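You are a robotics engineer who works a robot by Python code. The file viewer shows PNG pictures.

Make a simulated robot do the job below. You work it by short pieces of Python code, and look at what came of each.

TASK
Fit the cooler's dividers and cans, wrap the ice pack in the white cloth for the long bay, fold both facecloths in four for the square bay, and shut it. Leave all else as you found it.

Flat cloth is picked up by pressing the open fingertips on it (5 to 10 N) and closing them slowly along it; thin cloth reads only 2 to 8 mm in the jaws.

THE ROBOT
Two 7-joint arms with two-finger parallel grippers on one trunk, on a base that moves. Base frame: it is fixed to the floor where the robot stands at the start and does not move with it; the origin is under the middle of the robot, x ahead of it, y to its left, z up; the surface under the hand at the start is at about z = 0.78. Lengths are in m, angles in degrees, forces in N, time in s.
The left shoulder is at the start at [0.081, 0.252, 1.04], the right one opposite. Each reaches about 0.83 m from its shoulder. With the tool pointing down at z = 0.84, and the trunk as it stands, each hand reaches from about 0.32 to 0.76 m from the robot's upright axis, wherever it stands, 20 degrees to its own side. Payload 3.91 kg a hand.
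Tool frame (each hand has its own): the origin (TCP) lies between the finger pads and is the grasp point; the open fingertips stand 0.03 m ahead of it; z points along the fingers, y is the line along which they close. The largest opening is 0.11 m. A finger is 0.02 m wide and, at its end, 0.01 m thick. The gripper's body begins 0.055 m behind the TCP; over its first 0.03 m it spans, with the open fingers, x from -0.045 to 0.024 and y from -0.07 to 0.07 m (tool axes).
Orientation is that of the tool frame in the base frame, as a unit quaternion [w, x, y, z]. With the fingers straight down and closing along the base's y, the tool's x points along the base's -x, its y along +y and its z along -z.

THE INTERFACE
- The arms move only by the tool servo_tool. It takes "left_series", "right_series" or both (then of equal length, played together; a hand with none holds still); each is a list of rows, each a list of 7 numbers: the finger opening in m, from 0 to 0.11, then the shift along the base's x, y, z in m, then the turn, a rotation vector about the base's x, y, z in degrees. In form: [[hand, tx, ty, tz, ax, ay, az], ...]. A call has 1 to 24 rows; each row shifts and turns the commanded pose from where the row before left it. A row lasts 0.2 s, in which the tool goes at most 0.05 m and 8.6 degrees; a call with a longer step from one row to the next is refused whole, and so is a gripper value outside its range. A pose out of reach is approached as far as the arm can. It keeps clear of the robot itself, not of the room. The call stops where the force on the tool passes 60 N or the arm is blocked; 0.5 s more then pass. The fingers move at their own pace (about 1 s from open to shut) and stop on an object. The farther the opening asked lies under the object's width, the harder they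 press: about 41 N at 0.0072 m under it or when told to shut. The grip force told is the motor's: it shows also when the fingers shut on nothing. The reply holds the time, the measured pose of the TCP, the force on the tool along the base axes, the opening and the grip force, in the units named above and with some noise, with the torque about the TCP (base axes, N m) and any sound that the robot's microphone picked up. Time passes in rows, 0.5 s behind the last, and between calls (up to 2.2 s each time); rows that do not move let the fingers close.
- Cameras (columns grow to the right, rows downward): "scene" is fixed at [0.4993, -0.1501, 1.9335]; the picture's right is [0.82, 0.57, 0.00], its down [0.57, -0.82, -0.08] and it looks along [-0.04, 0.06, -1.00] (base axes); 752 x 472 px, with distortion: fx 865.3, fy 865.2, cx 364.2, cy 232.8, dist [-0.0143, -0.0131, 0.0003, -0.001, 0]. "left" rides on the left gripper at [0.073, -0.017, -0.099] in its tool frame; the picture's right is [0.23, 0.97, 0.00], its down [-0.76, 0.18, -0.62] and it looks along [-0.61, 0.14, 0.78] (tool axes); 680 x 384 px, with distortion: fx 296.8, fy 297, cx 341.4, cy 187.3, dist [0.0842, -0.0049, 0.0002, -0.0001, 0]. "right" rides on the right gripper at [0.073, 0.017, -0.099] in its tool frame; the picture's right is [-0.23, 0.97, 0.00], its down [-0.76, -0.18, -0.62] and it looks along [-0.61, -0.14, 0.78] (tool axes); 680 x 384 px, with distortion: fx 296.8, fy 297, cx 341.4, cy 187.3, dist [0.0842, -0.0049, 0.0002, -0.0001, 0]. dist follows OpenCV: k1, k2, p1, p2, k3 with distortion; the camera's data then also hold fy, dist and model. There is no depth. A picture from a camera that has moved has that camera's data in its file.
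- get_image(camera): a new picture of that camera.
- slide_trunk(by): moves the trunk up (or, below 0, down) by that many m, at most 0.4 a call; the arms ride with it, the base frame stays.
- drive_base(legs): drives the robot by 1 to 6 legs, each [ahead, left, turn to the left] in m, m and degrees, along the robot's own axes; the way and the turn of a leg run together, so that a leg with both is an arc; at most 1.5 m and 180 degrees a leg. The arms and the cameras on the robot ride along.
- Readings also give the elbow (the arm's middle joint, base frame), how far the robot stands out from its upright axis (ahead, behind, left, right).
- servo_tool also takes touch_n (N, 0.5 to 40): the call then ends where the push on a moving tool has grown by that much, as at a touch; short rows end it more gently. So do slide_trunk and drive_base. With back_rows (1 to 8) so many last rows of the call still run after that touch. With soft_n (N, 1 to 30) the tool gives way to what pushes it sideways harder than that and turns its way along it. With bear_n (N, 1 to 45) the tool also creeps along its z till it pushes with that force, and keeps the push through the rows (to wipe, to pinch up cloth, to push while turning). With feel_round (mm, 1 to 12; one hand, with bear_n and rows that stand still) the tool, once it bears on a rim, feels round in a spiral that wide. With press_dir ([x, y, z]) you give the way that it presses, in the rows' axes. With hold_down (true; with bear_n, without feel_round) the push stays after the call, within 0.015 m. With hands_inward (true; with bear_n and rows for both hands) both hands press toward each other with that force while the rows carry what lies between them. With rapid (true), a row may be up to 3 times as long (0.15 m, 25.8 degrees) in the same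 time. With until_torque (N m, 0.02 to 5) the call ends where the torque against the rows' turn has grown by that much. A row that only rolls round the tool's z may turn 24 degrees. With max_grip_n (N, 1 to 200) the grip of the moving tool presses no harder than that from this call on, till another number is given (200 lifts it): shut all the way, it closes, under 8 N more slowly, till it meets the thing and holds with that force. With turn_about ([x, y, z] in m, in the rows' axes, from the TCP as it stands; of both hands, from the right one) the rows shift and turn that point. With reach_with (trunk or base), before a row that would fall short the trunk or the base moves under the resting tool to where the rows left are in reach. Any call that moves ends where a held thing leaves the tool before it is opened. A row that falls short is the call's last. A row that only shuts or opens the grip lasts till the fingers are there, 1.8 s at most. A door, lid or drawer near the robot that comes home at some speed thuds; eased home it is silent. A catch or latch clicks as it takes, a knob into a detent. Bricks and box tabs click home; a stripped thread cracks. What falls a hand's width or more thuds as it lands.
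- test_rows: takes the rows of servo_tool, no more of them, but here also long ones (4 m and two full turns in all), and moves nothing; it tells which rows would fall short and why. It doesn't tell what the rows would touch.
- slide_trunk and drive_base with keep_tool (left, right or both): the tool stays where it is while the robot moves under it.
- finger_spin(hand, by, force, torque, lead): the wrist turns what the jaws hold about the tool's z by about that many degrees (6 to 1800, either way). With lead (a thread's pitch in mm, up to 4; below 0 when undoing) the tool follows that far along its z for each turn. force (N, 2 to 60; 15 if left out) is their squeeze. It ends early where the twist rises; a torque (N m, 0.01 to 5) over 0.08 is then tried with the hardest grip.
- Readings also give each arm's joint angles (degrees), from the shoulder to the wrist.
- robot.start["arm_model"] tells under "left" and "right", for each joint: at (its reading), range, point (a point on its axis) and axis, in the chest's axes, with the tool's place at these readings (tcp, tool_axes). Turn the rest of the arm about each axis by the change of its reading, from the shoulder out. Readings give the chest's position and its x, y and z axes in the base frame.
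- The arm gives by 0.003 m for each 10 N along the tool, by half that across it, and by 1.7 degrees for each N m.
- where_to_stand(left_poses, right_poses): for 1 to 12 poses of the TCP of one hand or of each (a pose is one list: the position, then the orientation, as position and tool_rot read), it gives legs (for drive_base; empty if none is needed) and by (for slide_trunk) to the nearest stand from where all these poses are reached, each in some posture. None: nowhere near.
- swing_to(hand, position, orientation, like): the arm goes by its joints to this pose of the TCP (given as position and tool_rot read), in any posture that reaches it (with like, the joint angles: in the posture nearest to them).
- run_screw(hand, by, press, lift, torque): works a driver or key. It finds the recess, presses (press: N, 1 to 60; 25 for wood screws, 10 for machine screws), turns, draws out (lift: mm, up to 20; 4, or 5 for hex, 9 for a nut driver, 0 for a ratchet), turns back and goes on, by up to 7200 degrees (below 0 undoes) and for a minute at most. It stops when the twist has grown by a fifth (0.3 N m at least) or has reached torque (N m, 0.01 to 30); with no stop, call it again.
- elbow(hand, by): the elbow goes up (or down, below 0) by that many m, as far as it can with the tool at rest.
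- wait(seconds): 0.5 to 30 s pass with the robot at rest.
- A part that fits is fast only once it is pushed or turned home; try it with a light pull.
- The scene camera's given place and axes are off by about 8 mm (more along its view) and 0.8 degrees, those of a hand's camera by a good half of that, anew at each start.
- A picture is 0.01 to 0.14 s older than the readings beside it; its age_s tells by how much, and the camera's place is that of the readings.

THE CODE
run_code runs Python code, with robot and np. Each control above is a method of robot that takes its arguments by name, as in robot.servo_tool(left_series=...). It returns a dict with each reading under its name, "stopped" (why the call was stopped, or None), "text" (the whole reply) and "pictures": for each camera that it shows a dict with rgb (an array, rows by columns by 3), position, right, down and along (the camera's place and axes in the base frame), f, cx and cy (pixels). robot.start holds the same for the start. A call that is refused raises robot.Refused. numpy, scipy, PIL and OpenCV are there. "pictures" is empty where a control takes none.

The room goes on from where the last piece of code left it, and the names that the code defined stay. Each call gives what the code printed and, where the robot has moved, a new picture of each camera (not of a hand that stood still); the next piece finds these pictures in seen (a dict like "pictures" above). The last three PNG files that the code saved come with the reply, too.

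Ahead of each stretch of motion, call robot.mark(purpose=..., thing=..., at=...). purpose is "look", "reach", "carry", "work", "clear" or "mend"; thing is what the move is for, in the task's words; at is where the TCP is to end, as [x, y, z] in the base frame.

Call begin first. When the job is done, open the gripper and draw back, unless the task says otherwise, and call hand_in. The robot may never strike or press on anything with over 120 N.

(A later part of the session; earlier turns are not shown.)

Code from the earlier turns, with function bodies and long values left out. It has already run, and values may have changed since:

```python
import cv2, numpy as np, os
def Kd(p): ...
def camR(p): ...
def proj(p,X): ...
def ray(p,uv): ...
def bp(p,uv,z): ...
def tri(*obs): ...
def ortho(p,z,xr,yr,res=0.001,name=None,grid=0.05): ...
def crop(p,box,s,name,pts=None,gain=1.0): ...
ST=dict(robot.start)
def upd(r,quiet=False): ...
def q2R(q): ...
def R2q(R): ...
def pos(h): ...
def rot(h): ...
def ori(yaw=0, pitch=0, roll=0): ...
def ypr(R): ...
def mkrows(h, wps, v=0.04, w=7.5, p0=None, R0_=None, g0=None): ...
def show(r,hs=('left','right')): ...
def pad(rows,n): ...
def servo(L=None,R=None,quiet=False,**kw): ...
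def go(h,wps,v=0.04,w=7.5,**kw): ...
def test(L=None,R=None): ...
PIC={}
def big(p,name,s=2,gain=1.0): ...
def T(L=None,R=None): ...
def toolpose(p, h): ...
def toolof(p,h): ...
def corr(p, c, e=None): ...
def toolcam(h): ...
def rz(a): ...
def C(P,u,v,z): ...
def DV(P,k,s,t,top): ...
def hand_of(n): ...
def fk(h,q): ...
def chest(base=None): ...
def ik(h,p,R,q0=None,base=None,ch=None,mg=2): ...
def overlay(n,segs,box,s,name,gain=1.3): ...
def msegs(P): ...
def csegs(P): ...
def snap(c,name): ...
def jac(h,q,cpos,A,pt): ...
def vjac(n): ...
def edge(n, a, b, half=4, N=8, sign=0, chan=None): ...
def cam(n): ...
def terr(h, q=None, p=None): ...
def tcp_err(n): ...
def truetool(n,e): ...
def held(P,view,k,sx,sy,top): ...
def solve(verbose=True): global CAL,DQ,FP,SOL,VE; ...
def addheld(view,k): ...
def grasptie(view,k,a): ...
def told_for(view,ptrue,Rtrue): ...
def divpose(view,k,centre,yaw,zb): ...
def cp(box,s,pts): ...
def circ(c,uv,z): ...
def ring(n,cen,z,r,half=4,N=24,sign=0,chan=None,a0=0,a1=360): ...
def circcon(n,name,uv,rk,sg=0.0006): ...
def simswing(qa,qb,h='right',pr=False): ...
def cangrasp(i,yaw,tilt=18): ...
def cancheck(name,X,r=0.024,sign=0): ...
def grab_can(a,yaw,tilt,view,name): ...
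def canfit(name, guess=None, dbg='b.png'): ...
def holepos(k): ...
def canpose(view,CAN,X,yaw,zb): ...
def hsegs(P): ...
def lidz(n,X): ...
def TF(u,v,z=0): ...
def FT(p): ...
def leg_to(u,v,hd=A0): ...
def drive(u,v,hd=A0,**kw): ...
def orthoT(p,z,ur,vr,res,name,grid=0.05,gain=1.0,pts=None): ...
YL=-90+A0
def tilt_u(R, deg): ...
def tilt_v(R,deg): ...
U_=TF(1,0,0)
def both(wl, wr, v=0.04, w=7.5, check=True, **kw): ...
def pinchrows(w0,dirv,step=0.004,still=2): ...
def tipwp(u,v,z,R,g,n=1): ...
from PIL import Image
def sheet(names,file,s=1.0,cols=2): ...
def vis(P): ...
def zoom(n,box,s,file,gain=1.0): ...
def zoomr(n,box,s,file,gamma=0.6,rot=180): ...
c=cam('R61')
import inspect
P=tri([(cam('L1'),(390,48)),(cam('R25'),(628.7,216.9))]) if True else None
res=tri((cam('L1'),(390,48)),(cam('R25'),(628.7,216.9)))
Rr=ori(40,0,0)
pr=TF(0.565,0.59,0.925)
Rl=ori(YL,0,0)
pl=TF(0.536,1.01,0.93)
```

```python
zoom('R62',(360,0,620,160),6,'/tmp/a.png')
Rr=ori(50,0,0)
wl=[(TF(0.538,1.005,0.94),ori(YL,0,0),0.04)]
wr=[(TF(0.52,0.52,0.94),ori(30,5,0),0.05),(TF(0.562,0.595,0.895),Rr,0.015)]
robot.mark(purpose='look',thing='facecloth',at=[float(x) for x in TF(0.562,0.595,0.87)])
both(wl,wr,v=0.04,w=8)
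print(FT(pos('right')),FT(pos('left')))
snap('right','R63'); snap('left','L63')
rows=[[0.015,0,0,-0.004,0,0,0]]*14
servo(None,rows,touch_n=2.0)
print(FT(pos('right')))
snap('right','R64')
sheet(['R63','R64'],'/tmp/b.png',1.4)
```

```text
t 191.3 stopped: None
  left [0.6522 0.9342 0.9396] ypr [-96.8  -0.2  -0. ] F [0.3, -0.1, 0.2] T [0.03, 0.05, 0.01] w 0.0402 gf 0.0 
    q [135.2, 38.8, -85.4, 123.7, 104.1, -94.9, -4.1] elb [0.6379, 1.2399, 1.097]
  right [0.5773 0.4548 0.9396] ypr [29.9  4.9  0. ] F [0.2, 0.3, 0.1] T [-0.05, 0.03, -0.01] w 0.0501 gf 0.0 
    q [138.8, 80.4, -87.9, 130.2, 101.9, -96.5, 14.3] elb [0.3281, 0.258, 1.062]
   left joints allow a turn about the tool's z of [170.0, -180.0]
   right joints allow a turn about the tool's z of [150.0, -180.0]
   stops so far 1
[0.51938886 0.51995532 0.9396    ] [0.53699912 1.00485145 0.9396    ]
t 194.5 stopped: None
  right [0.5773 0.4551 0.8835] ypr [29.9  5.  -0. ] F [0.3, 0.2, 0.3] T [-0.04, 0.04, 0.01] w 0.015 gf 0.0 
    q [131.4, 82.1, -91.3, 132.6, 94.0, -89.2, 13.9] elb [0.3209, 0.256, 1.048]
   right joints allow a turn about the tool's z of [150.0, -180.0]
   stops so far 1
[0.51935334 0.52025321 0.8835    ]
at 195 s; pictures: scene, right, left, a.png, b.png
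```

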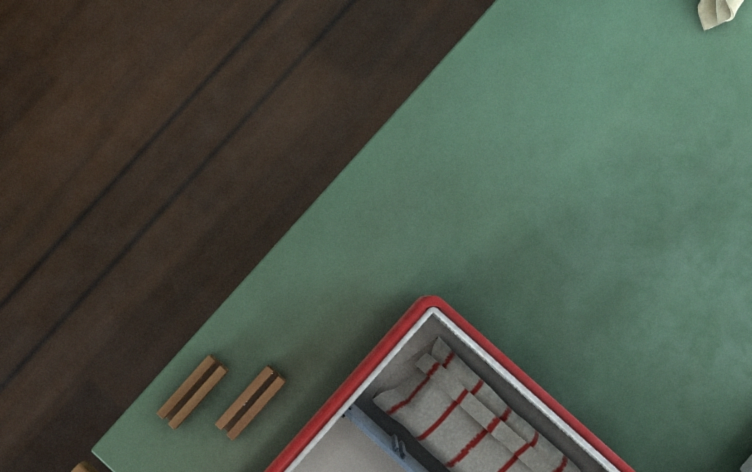

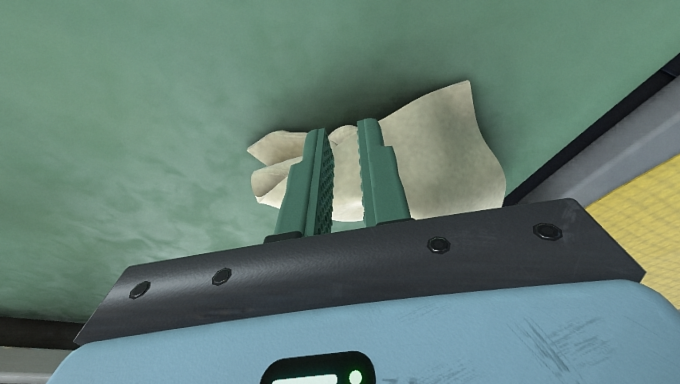

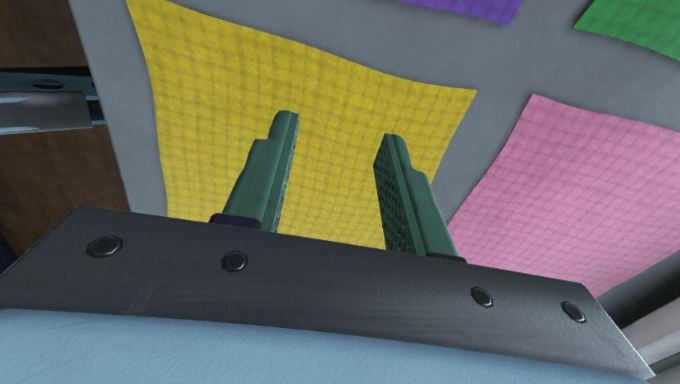

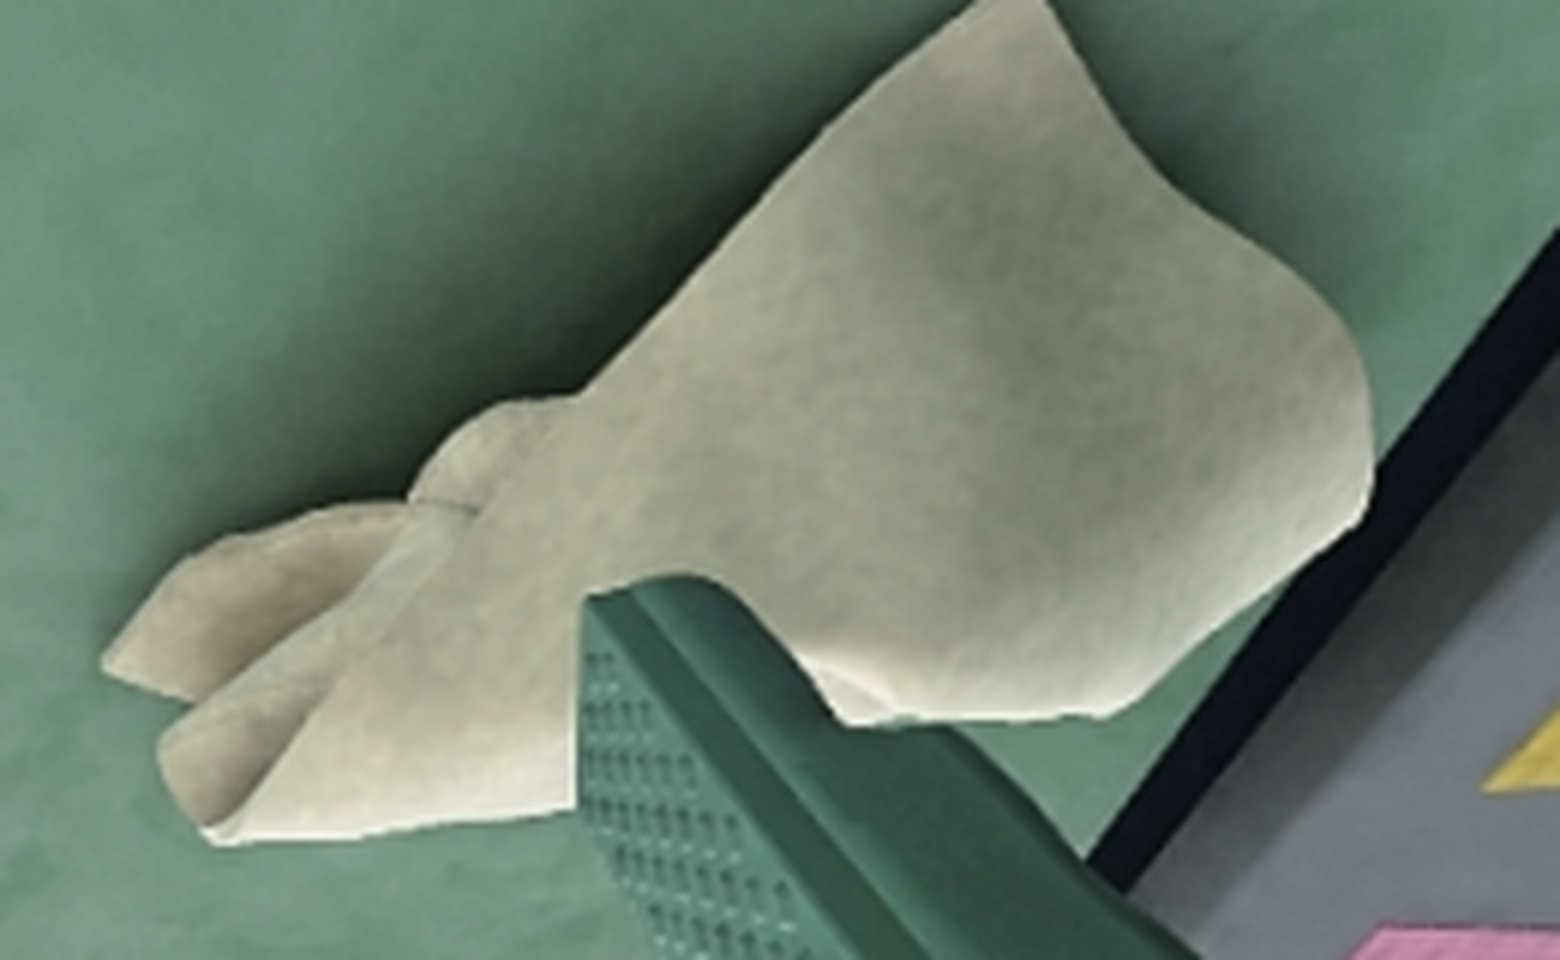

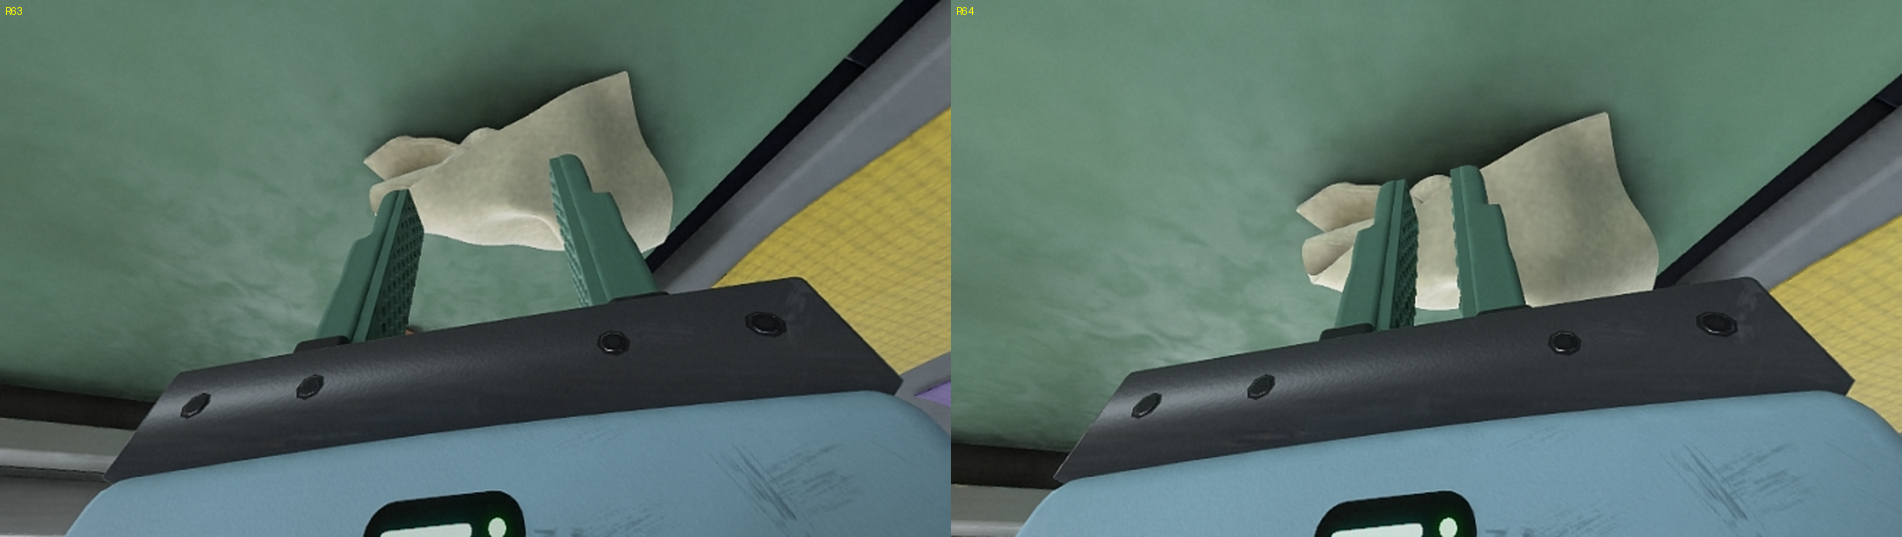

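```python
rows=mkrows('right',[(TF(0.558,0.595,0.888),ori(45,0,0),0.015)],v=0.04,w=8)
servo(None,rows,quiet=True)
snap('right','R65')
servo(None,[[0.015,0,0,-0.004,0,0,0]]*11,touch_n=2.0)
print(FT(pos('right')))
snap('right','R66')
sheet(['R65','R66'],'/tmp/b.png',1.4)
```

```text
t 198.5 stopped: stopped in row 11 (right hand): the force on the tool changed by as much as was asked; the commanded pose now lies on the row's line, as far along as the tool got
  right [0.6246 0.5243 0.8486] ypr [45.   0.2  0.3] F [0.1, 0.1, 2.0] T [-0.04, 0.02, 0.0] w 0.015 gf 0.1 
    q [127.8, 63.0, -95.4, 125.7, 90.9, -87.4, 10.8] elb [0.428, 0.2859, 1.0511]
   right joints allow a turn about the tool's z of [160.0, -180.0]
   stops so far 1
   stopped in row 11 (right hand) the force on the tool changed by as much as was asked; the commanded pose now lies on the row's line, as far along as the tool got
[0.55812706 0.59456693 0.8486    ]
at 198 s; pictures: scene, right, b.png
```

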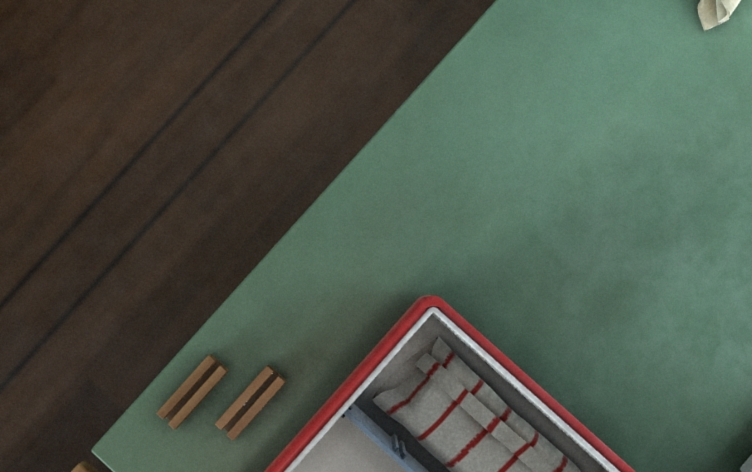

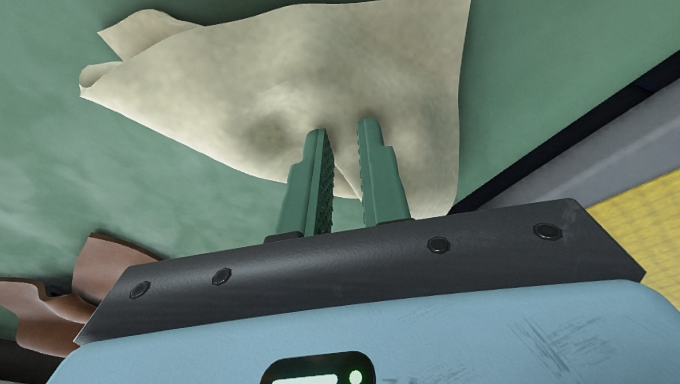

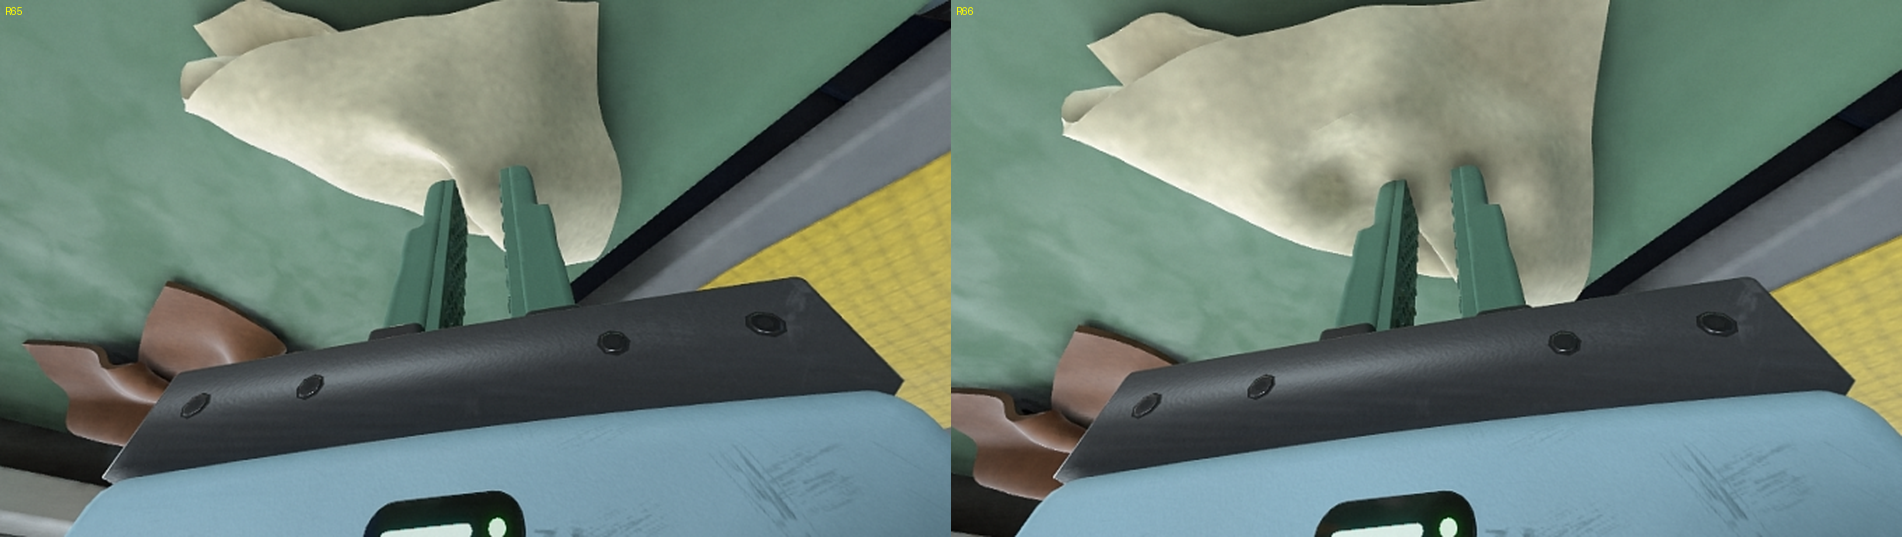

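```python
p=pos('right')
servo(None,mkrows('right',[(TF(0.558,0.595,0.888),ori(45,0,0),0.015)],v=0.04,w=8),quiet=True)
snap('right','R67')
a=PIC['R65']['rgb'].astype(float); b=PIC['R67']['rgb'].astype(float)
S=Image.new('RGB',(1500,1500))
for k,n in enumerate(['R65','R66','R67']):
    S.paste(Image.fromarray(PIC[n]['rgb']).crop((40,0,540,230)).resize((1080,497),Image.LANCZOS),(0,500*k))
S=S.crop((0,0,1080,1500)); S.save('/tmp/a.png')
Image.fromarray(np.clip(np.abs(a-b)*4,0,255).astype('uint8')).resize((1360,768)).save('/tmp/b.png')
```

```text
at 199 s; pictures: scene, right, a.png, b.png
```

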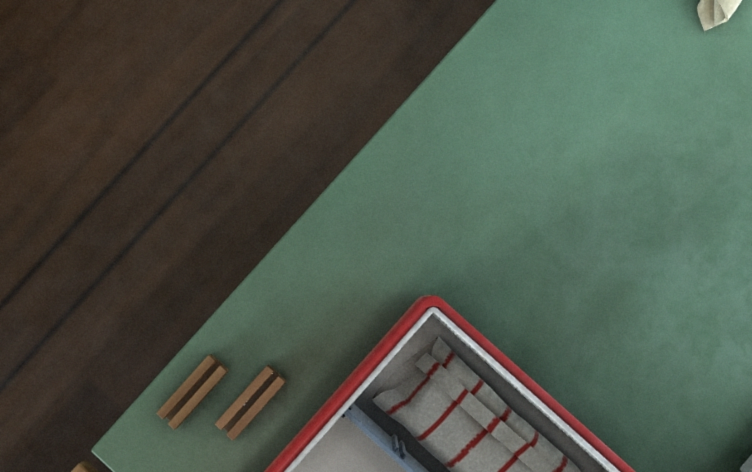

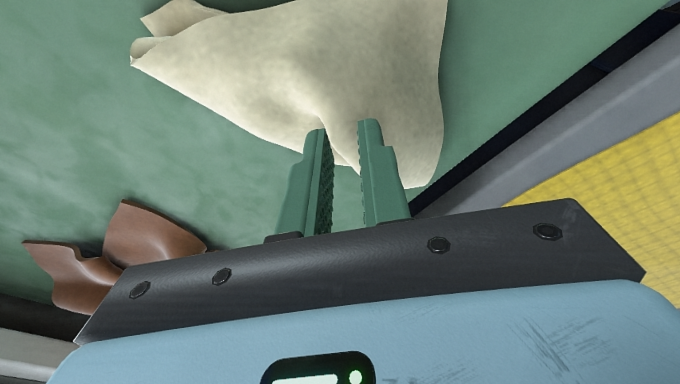

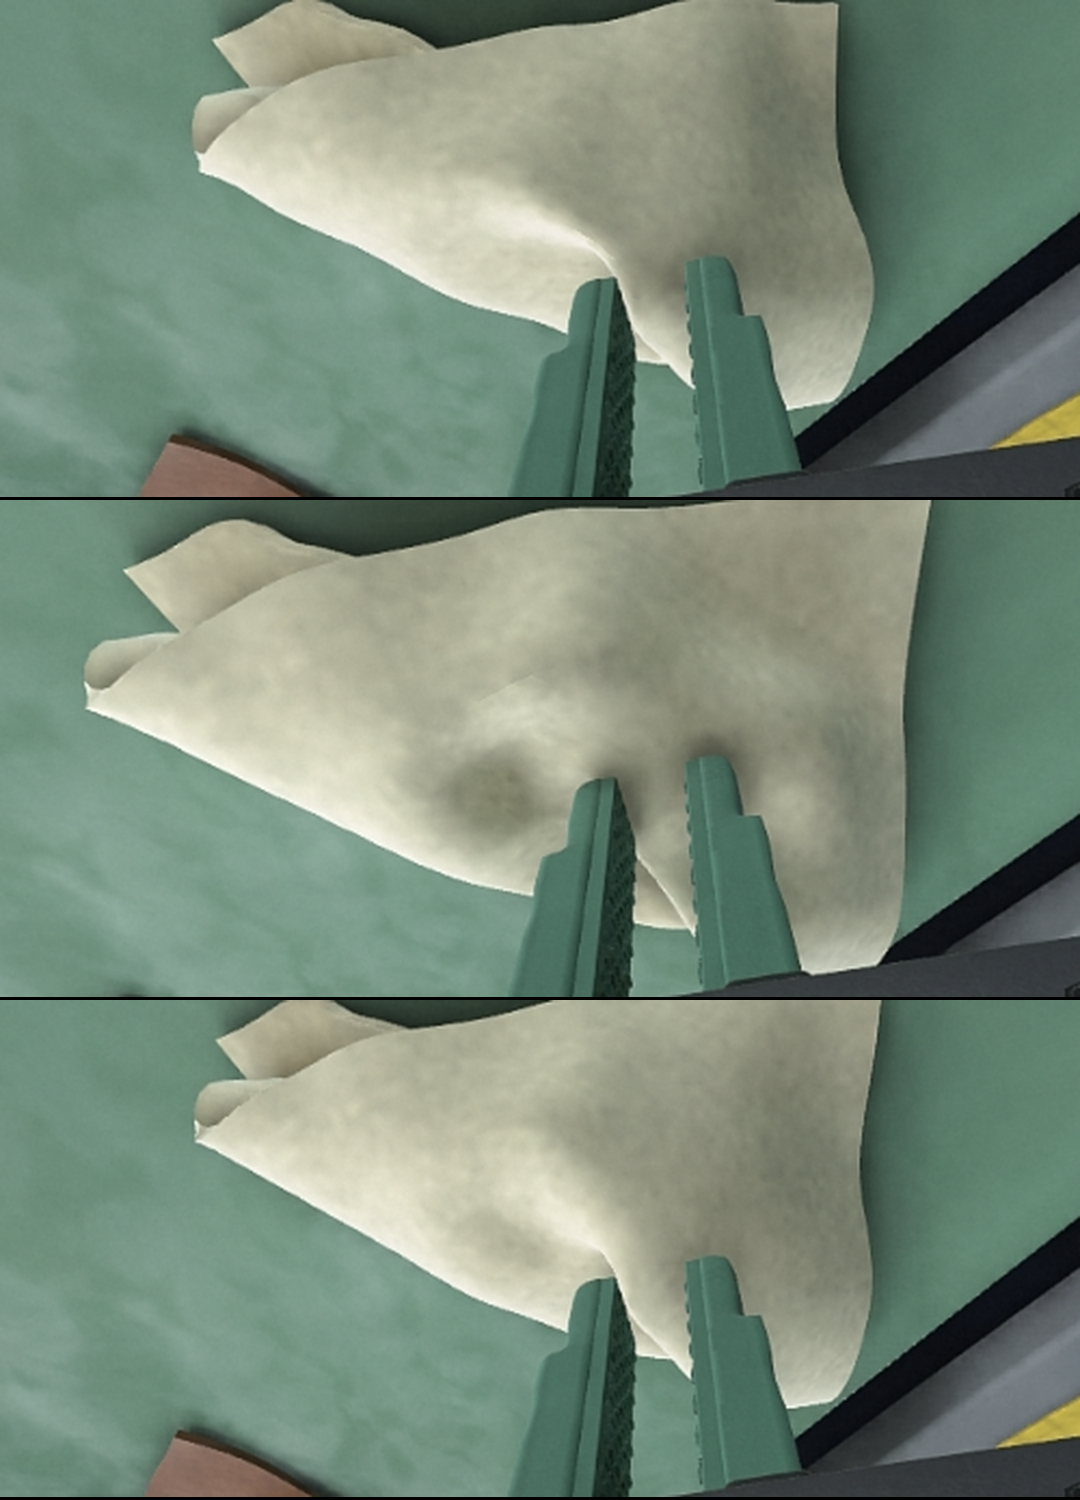

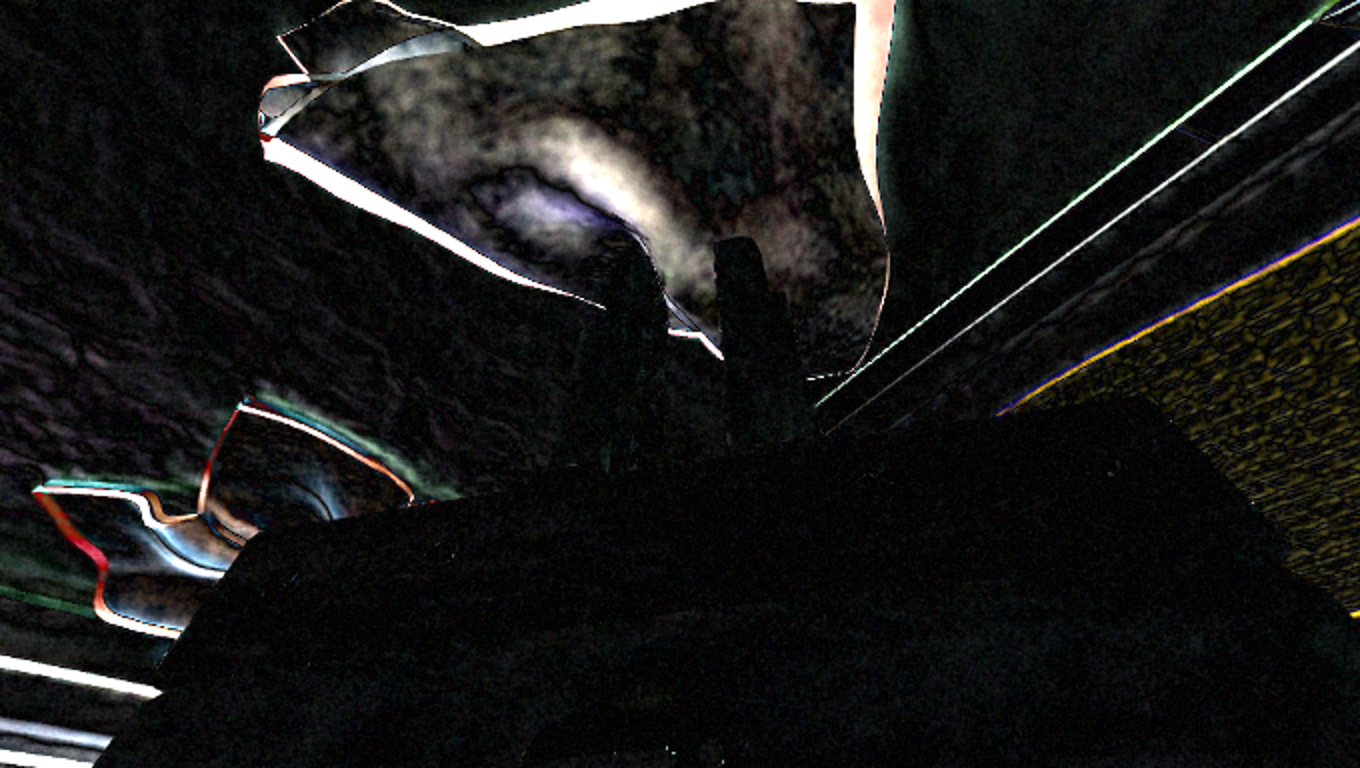

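```python
res=tri((cam('R62'),(360+1020/6,-2)),(cam('R63'),(626/1.4,72/1.4)),(cam('R64'),(469,80)),(cam('R65'),(597/1.4,2/1.4)))
print(FT(res[0]),res[1])
Rr=ori(-6.8,0,0); pr=TF(0.52,0.607,0.885)
rows=mkrows('right',[(pr,Rr,0.075)],v=0.04,w=8)
t=T(None,rows); print(t)
if 'every' in t:
    robot.mark(purpose='reach',thing='facecloth',at=[float(x) for x in TF(0.52,0.607,0.815)])
    servo(None,rows)
    snap('right','R68')
    zoom('R68',(100,0,600,260),3,'/tmp/a.png')
    orthoT(cam('R68'),0.785,(0.42,0.72),(0.42,0.75),0.0003,'/tmp/b.png',grid=0.02)
```

```text
[0.48972731 0.59782344 0.78533869] [0.0019, 0.0003, 0.0015, 0.0011]
every row is in reach
t 200.8 stopped: None
  right [0.588  0.5411 0.8848] ypr [-6.7 -0.2 -0.2] F [0.3, 0.2, 0.3] T [-0.03, 0.02, 0.02] w 0.0753 gf 0.0 
    q [132.3, 64.2, -92.7, 133.4, 96.5, -91.5, 69.1] elb [0.4199, 0.2831, 1.0649]
   right joints allow a turn about the tool's z of [100.0, -240.0]
   stops so far 1
at 201 s; pictures: scene, right, a.png, b.png
```

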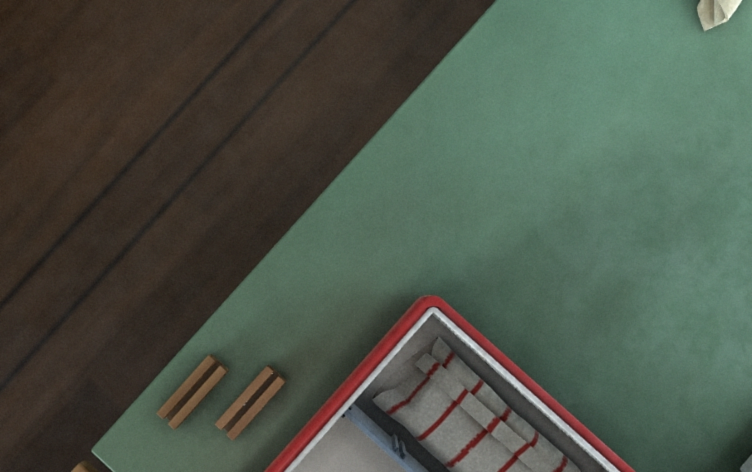

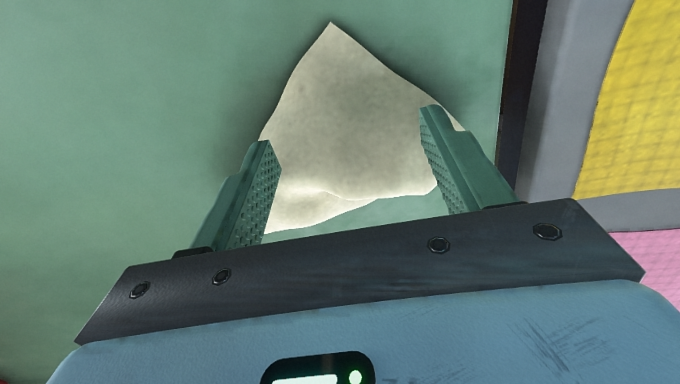

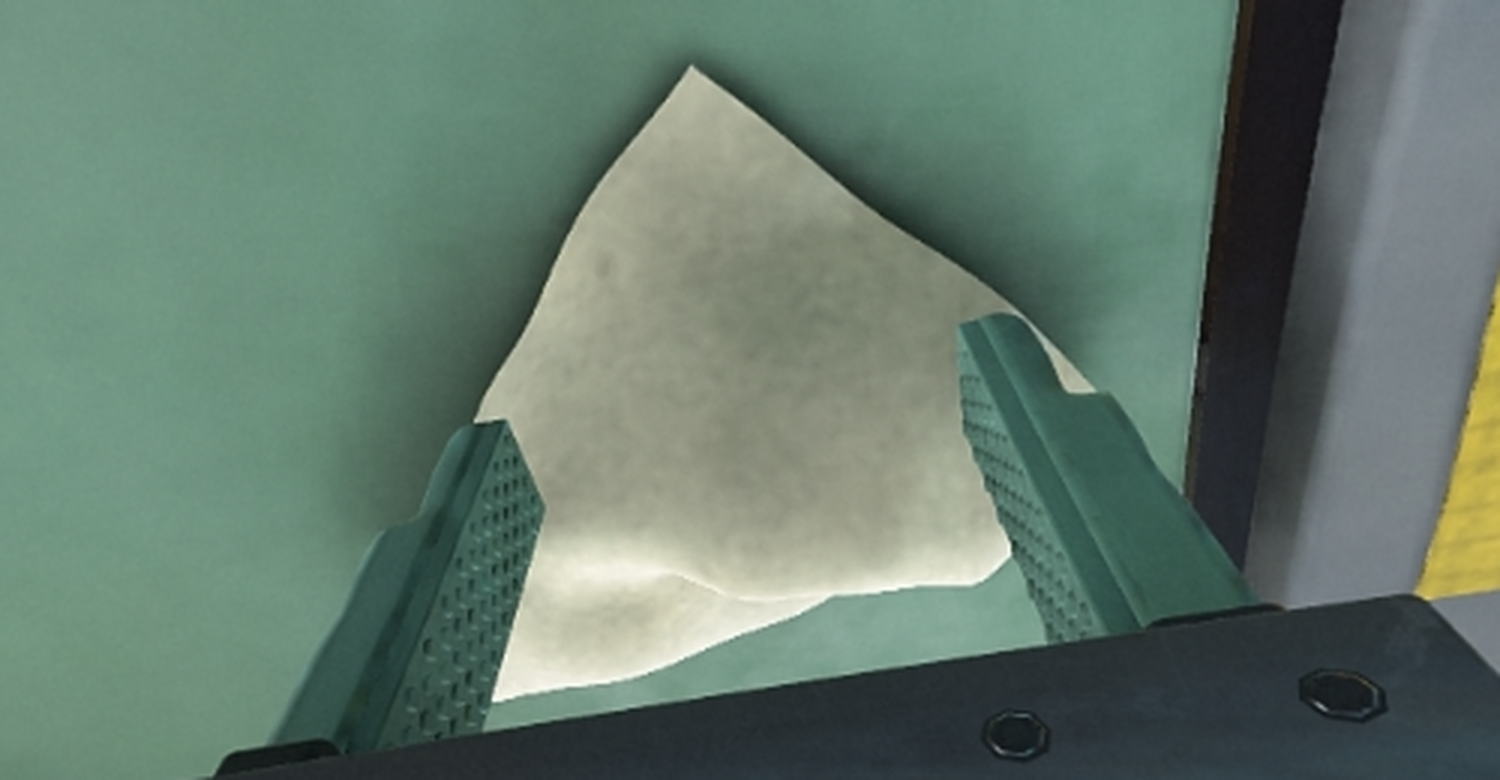

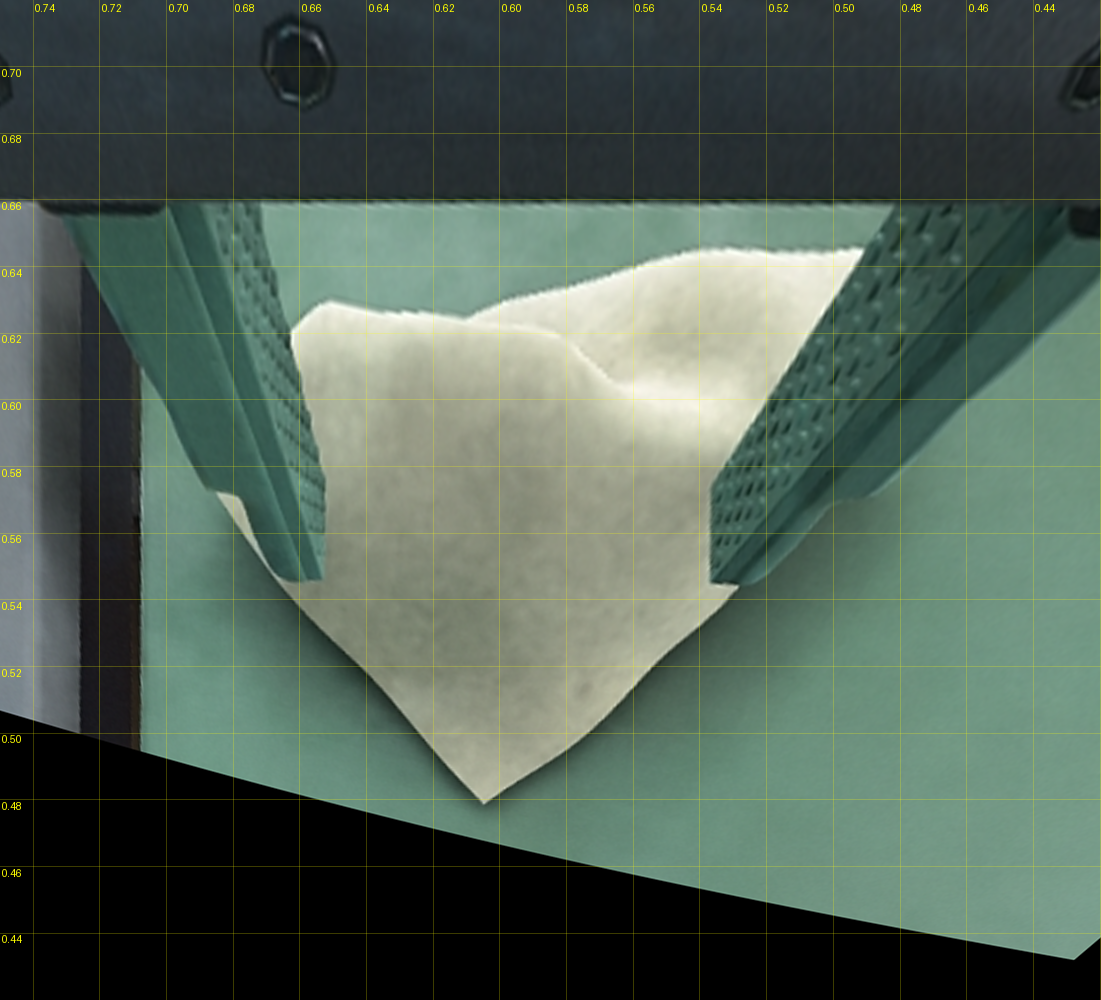

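```python
Rr=ori(-6.8,0,0)
rows=mkrows('right',[(TF(0.503,0.599,0.835),Rr,0.075),(TF(0.503,0.599,0.8125),Rr,0.075,2)],v=0.03,w=8)
rows+=[[w,0,0,0,0,0,0] for w in (0.06,0.045,0.03,0.015,0.0,0.0)]
servo(None,rows)
snap('right','R69')
robot.mark(purpose='work',thing='facecloth',at=[float(x) for x in TF(0.53,0.599,0.92)])
servo(None,mkrows('right',[(TF(0.53,0.599,0.92),Rr,0.0)],v=0.02,w=8))
snap('right','R70'); snap('scene','S70')
sheet(['R69','R70'],'/tmp/a.png',1.4)
```

```text
t 204.7 stopped: None
  right [0.5701 0.5353 0.8128] ypr [-7.1  0.1  0.5] F [0.2, 0.4, 0.6] T [-0.06, 0.01, 0.02] w 0.0102 gf 24.0 
    q [124.2, 67.5, -99.1, 136.9, 84.0, -83.5, 69.9] elb [0.4042, 0.276, 1.0381]
   left_mean force [0.22, -0.09, 0.2]
   right_mean force [0.24, 0.3, 0.87]
   right joints allow a turn about the tool's z of [100.0, -240.0]
   stops so far 1
t 206.4 stopped: None
  right [0.5977 0.5319 0.9203] ypr [-6.7 -0.   0. ] F [0.2, 0.2, 0.0] T [-0.05, 0.02, -0.01] w 0.0045 gf 41.1 
    q [136.5, 64.3, -90.8, 130.1, 101.5, -94.7, 66.0] elb [0.4171, 0.2841, 1.079]
   right joints allow a turn about the tool's z of [100.0, -240.0]
   stops so far 1
at 207 s; pictures: scene, right, a.png
```

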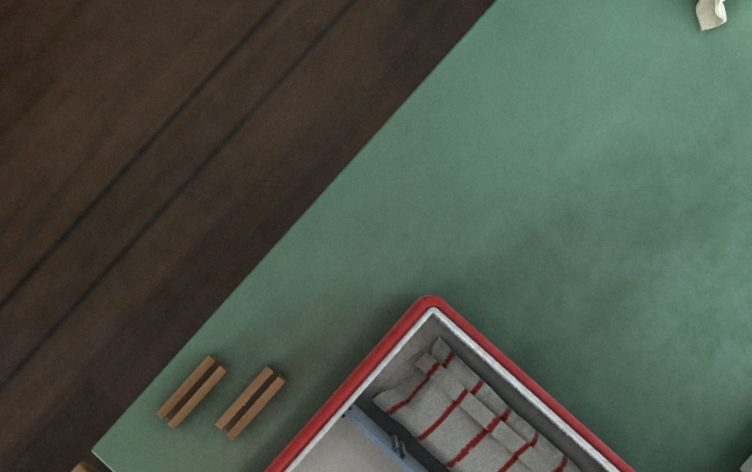

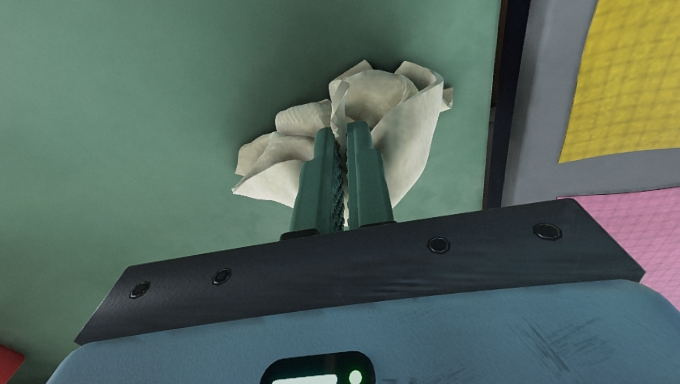

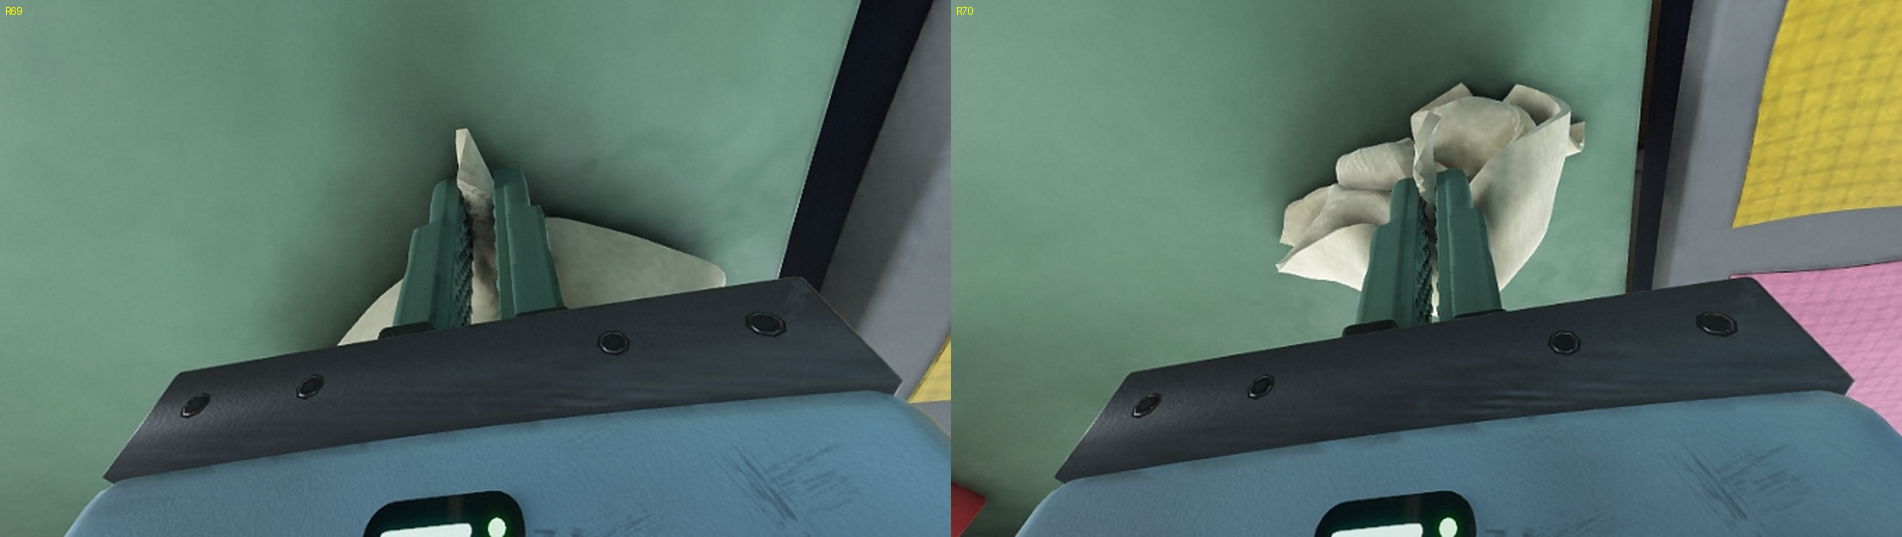

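```python
zoom('R70',(200,30,500,240),5.5,'/tmp/a.png',1.15)
zoom('R20',(0,0,260,200),6,'/tmp/b.png',1.5)
zoom('L61',(280,10,420,100),11,'/tmp/c.png',1.5)
```

```text
at 207 s; pictures: a.png, b.png, c.png
```

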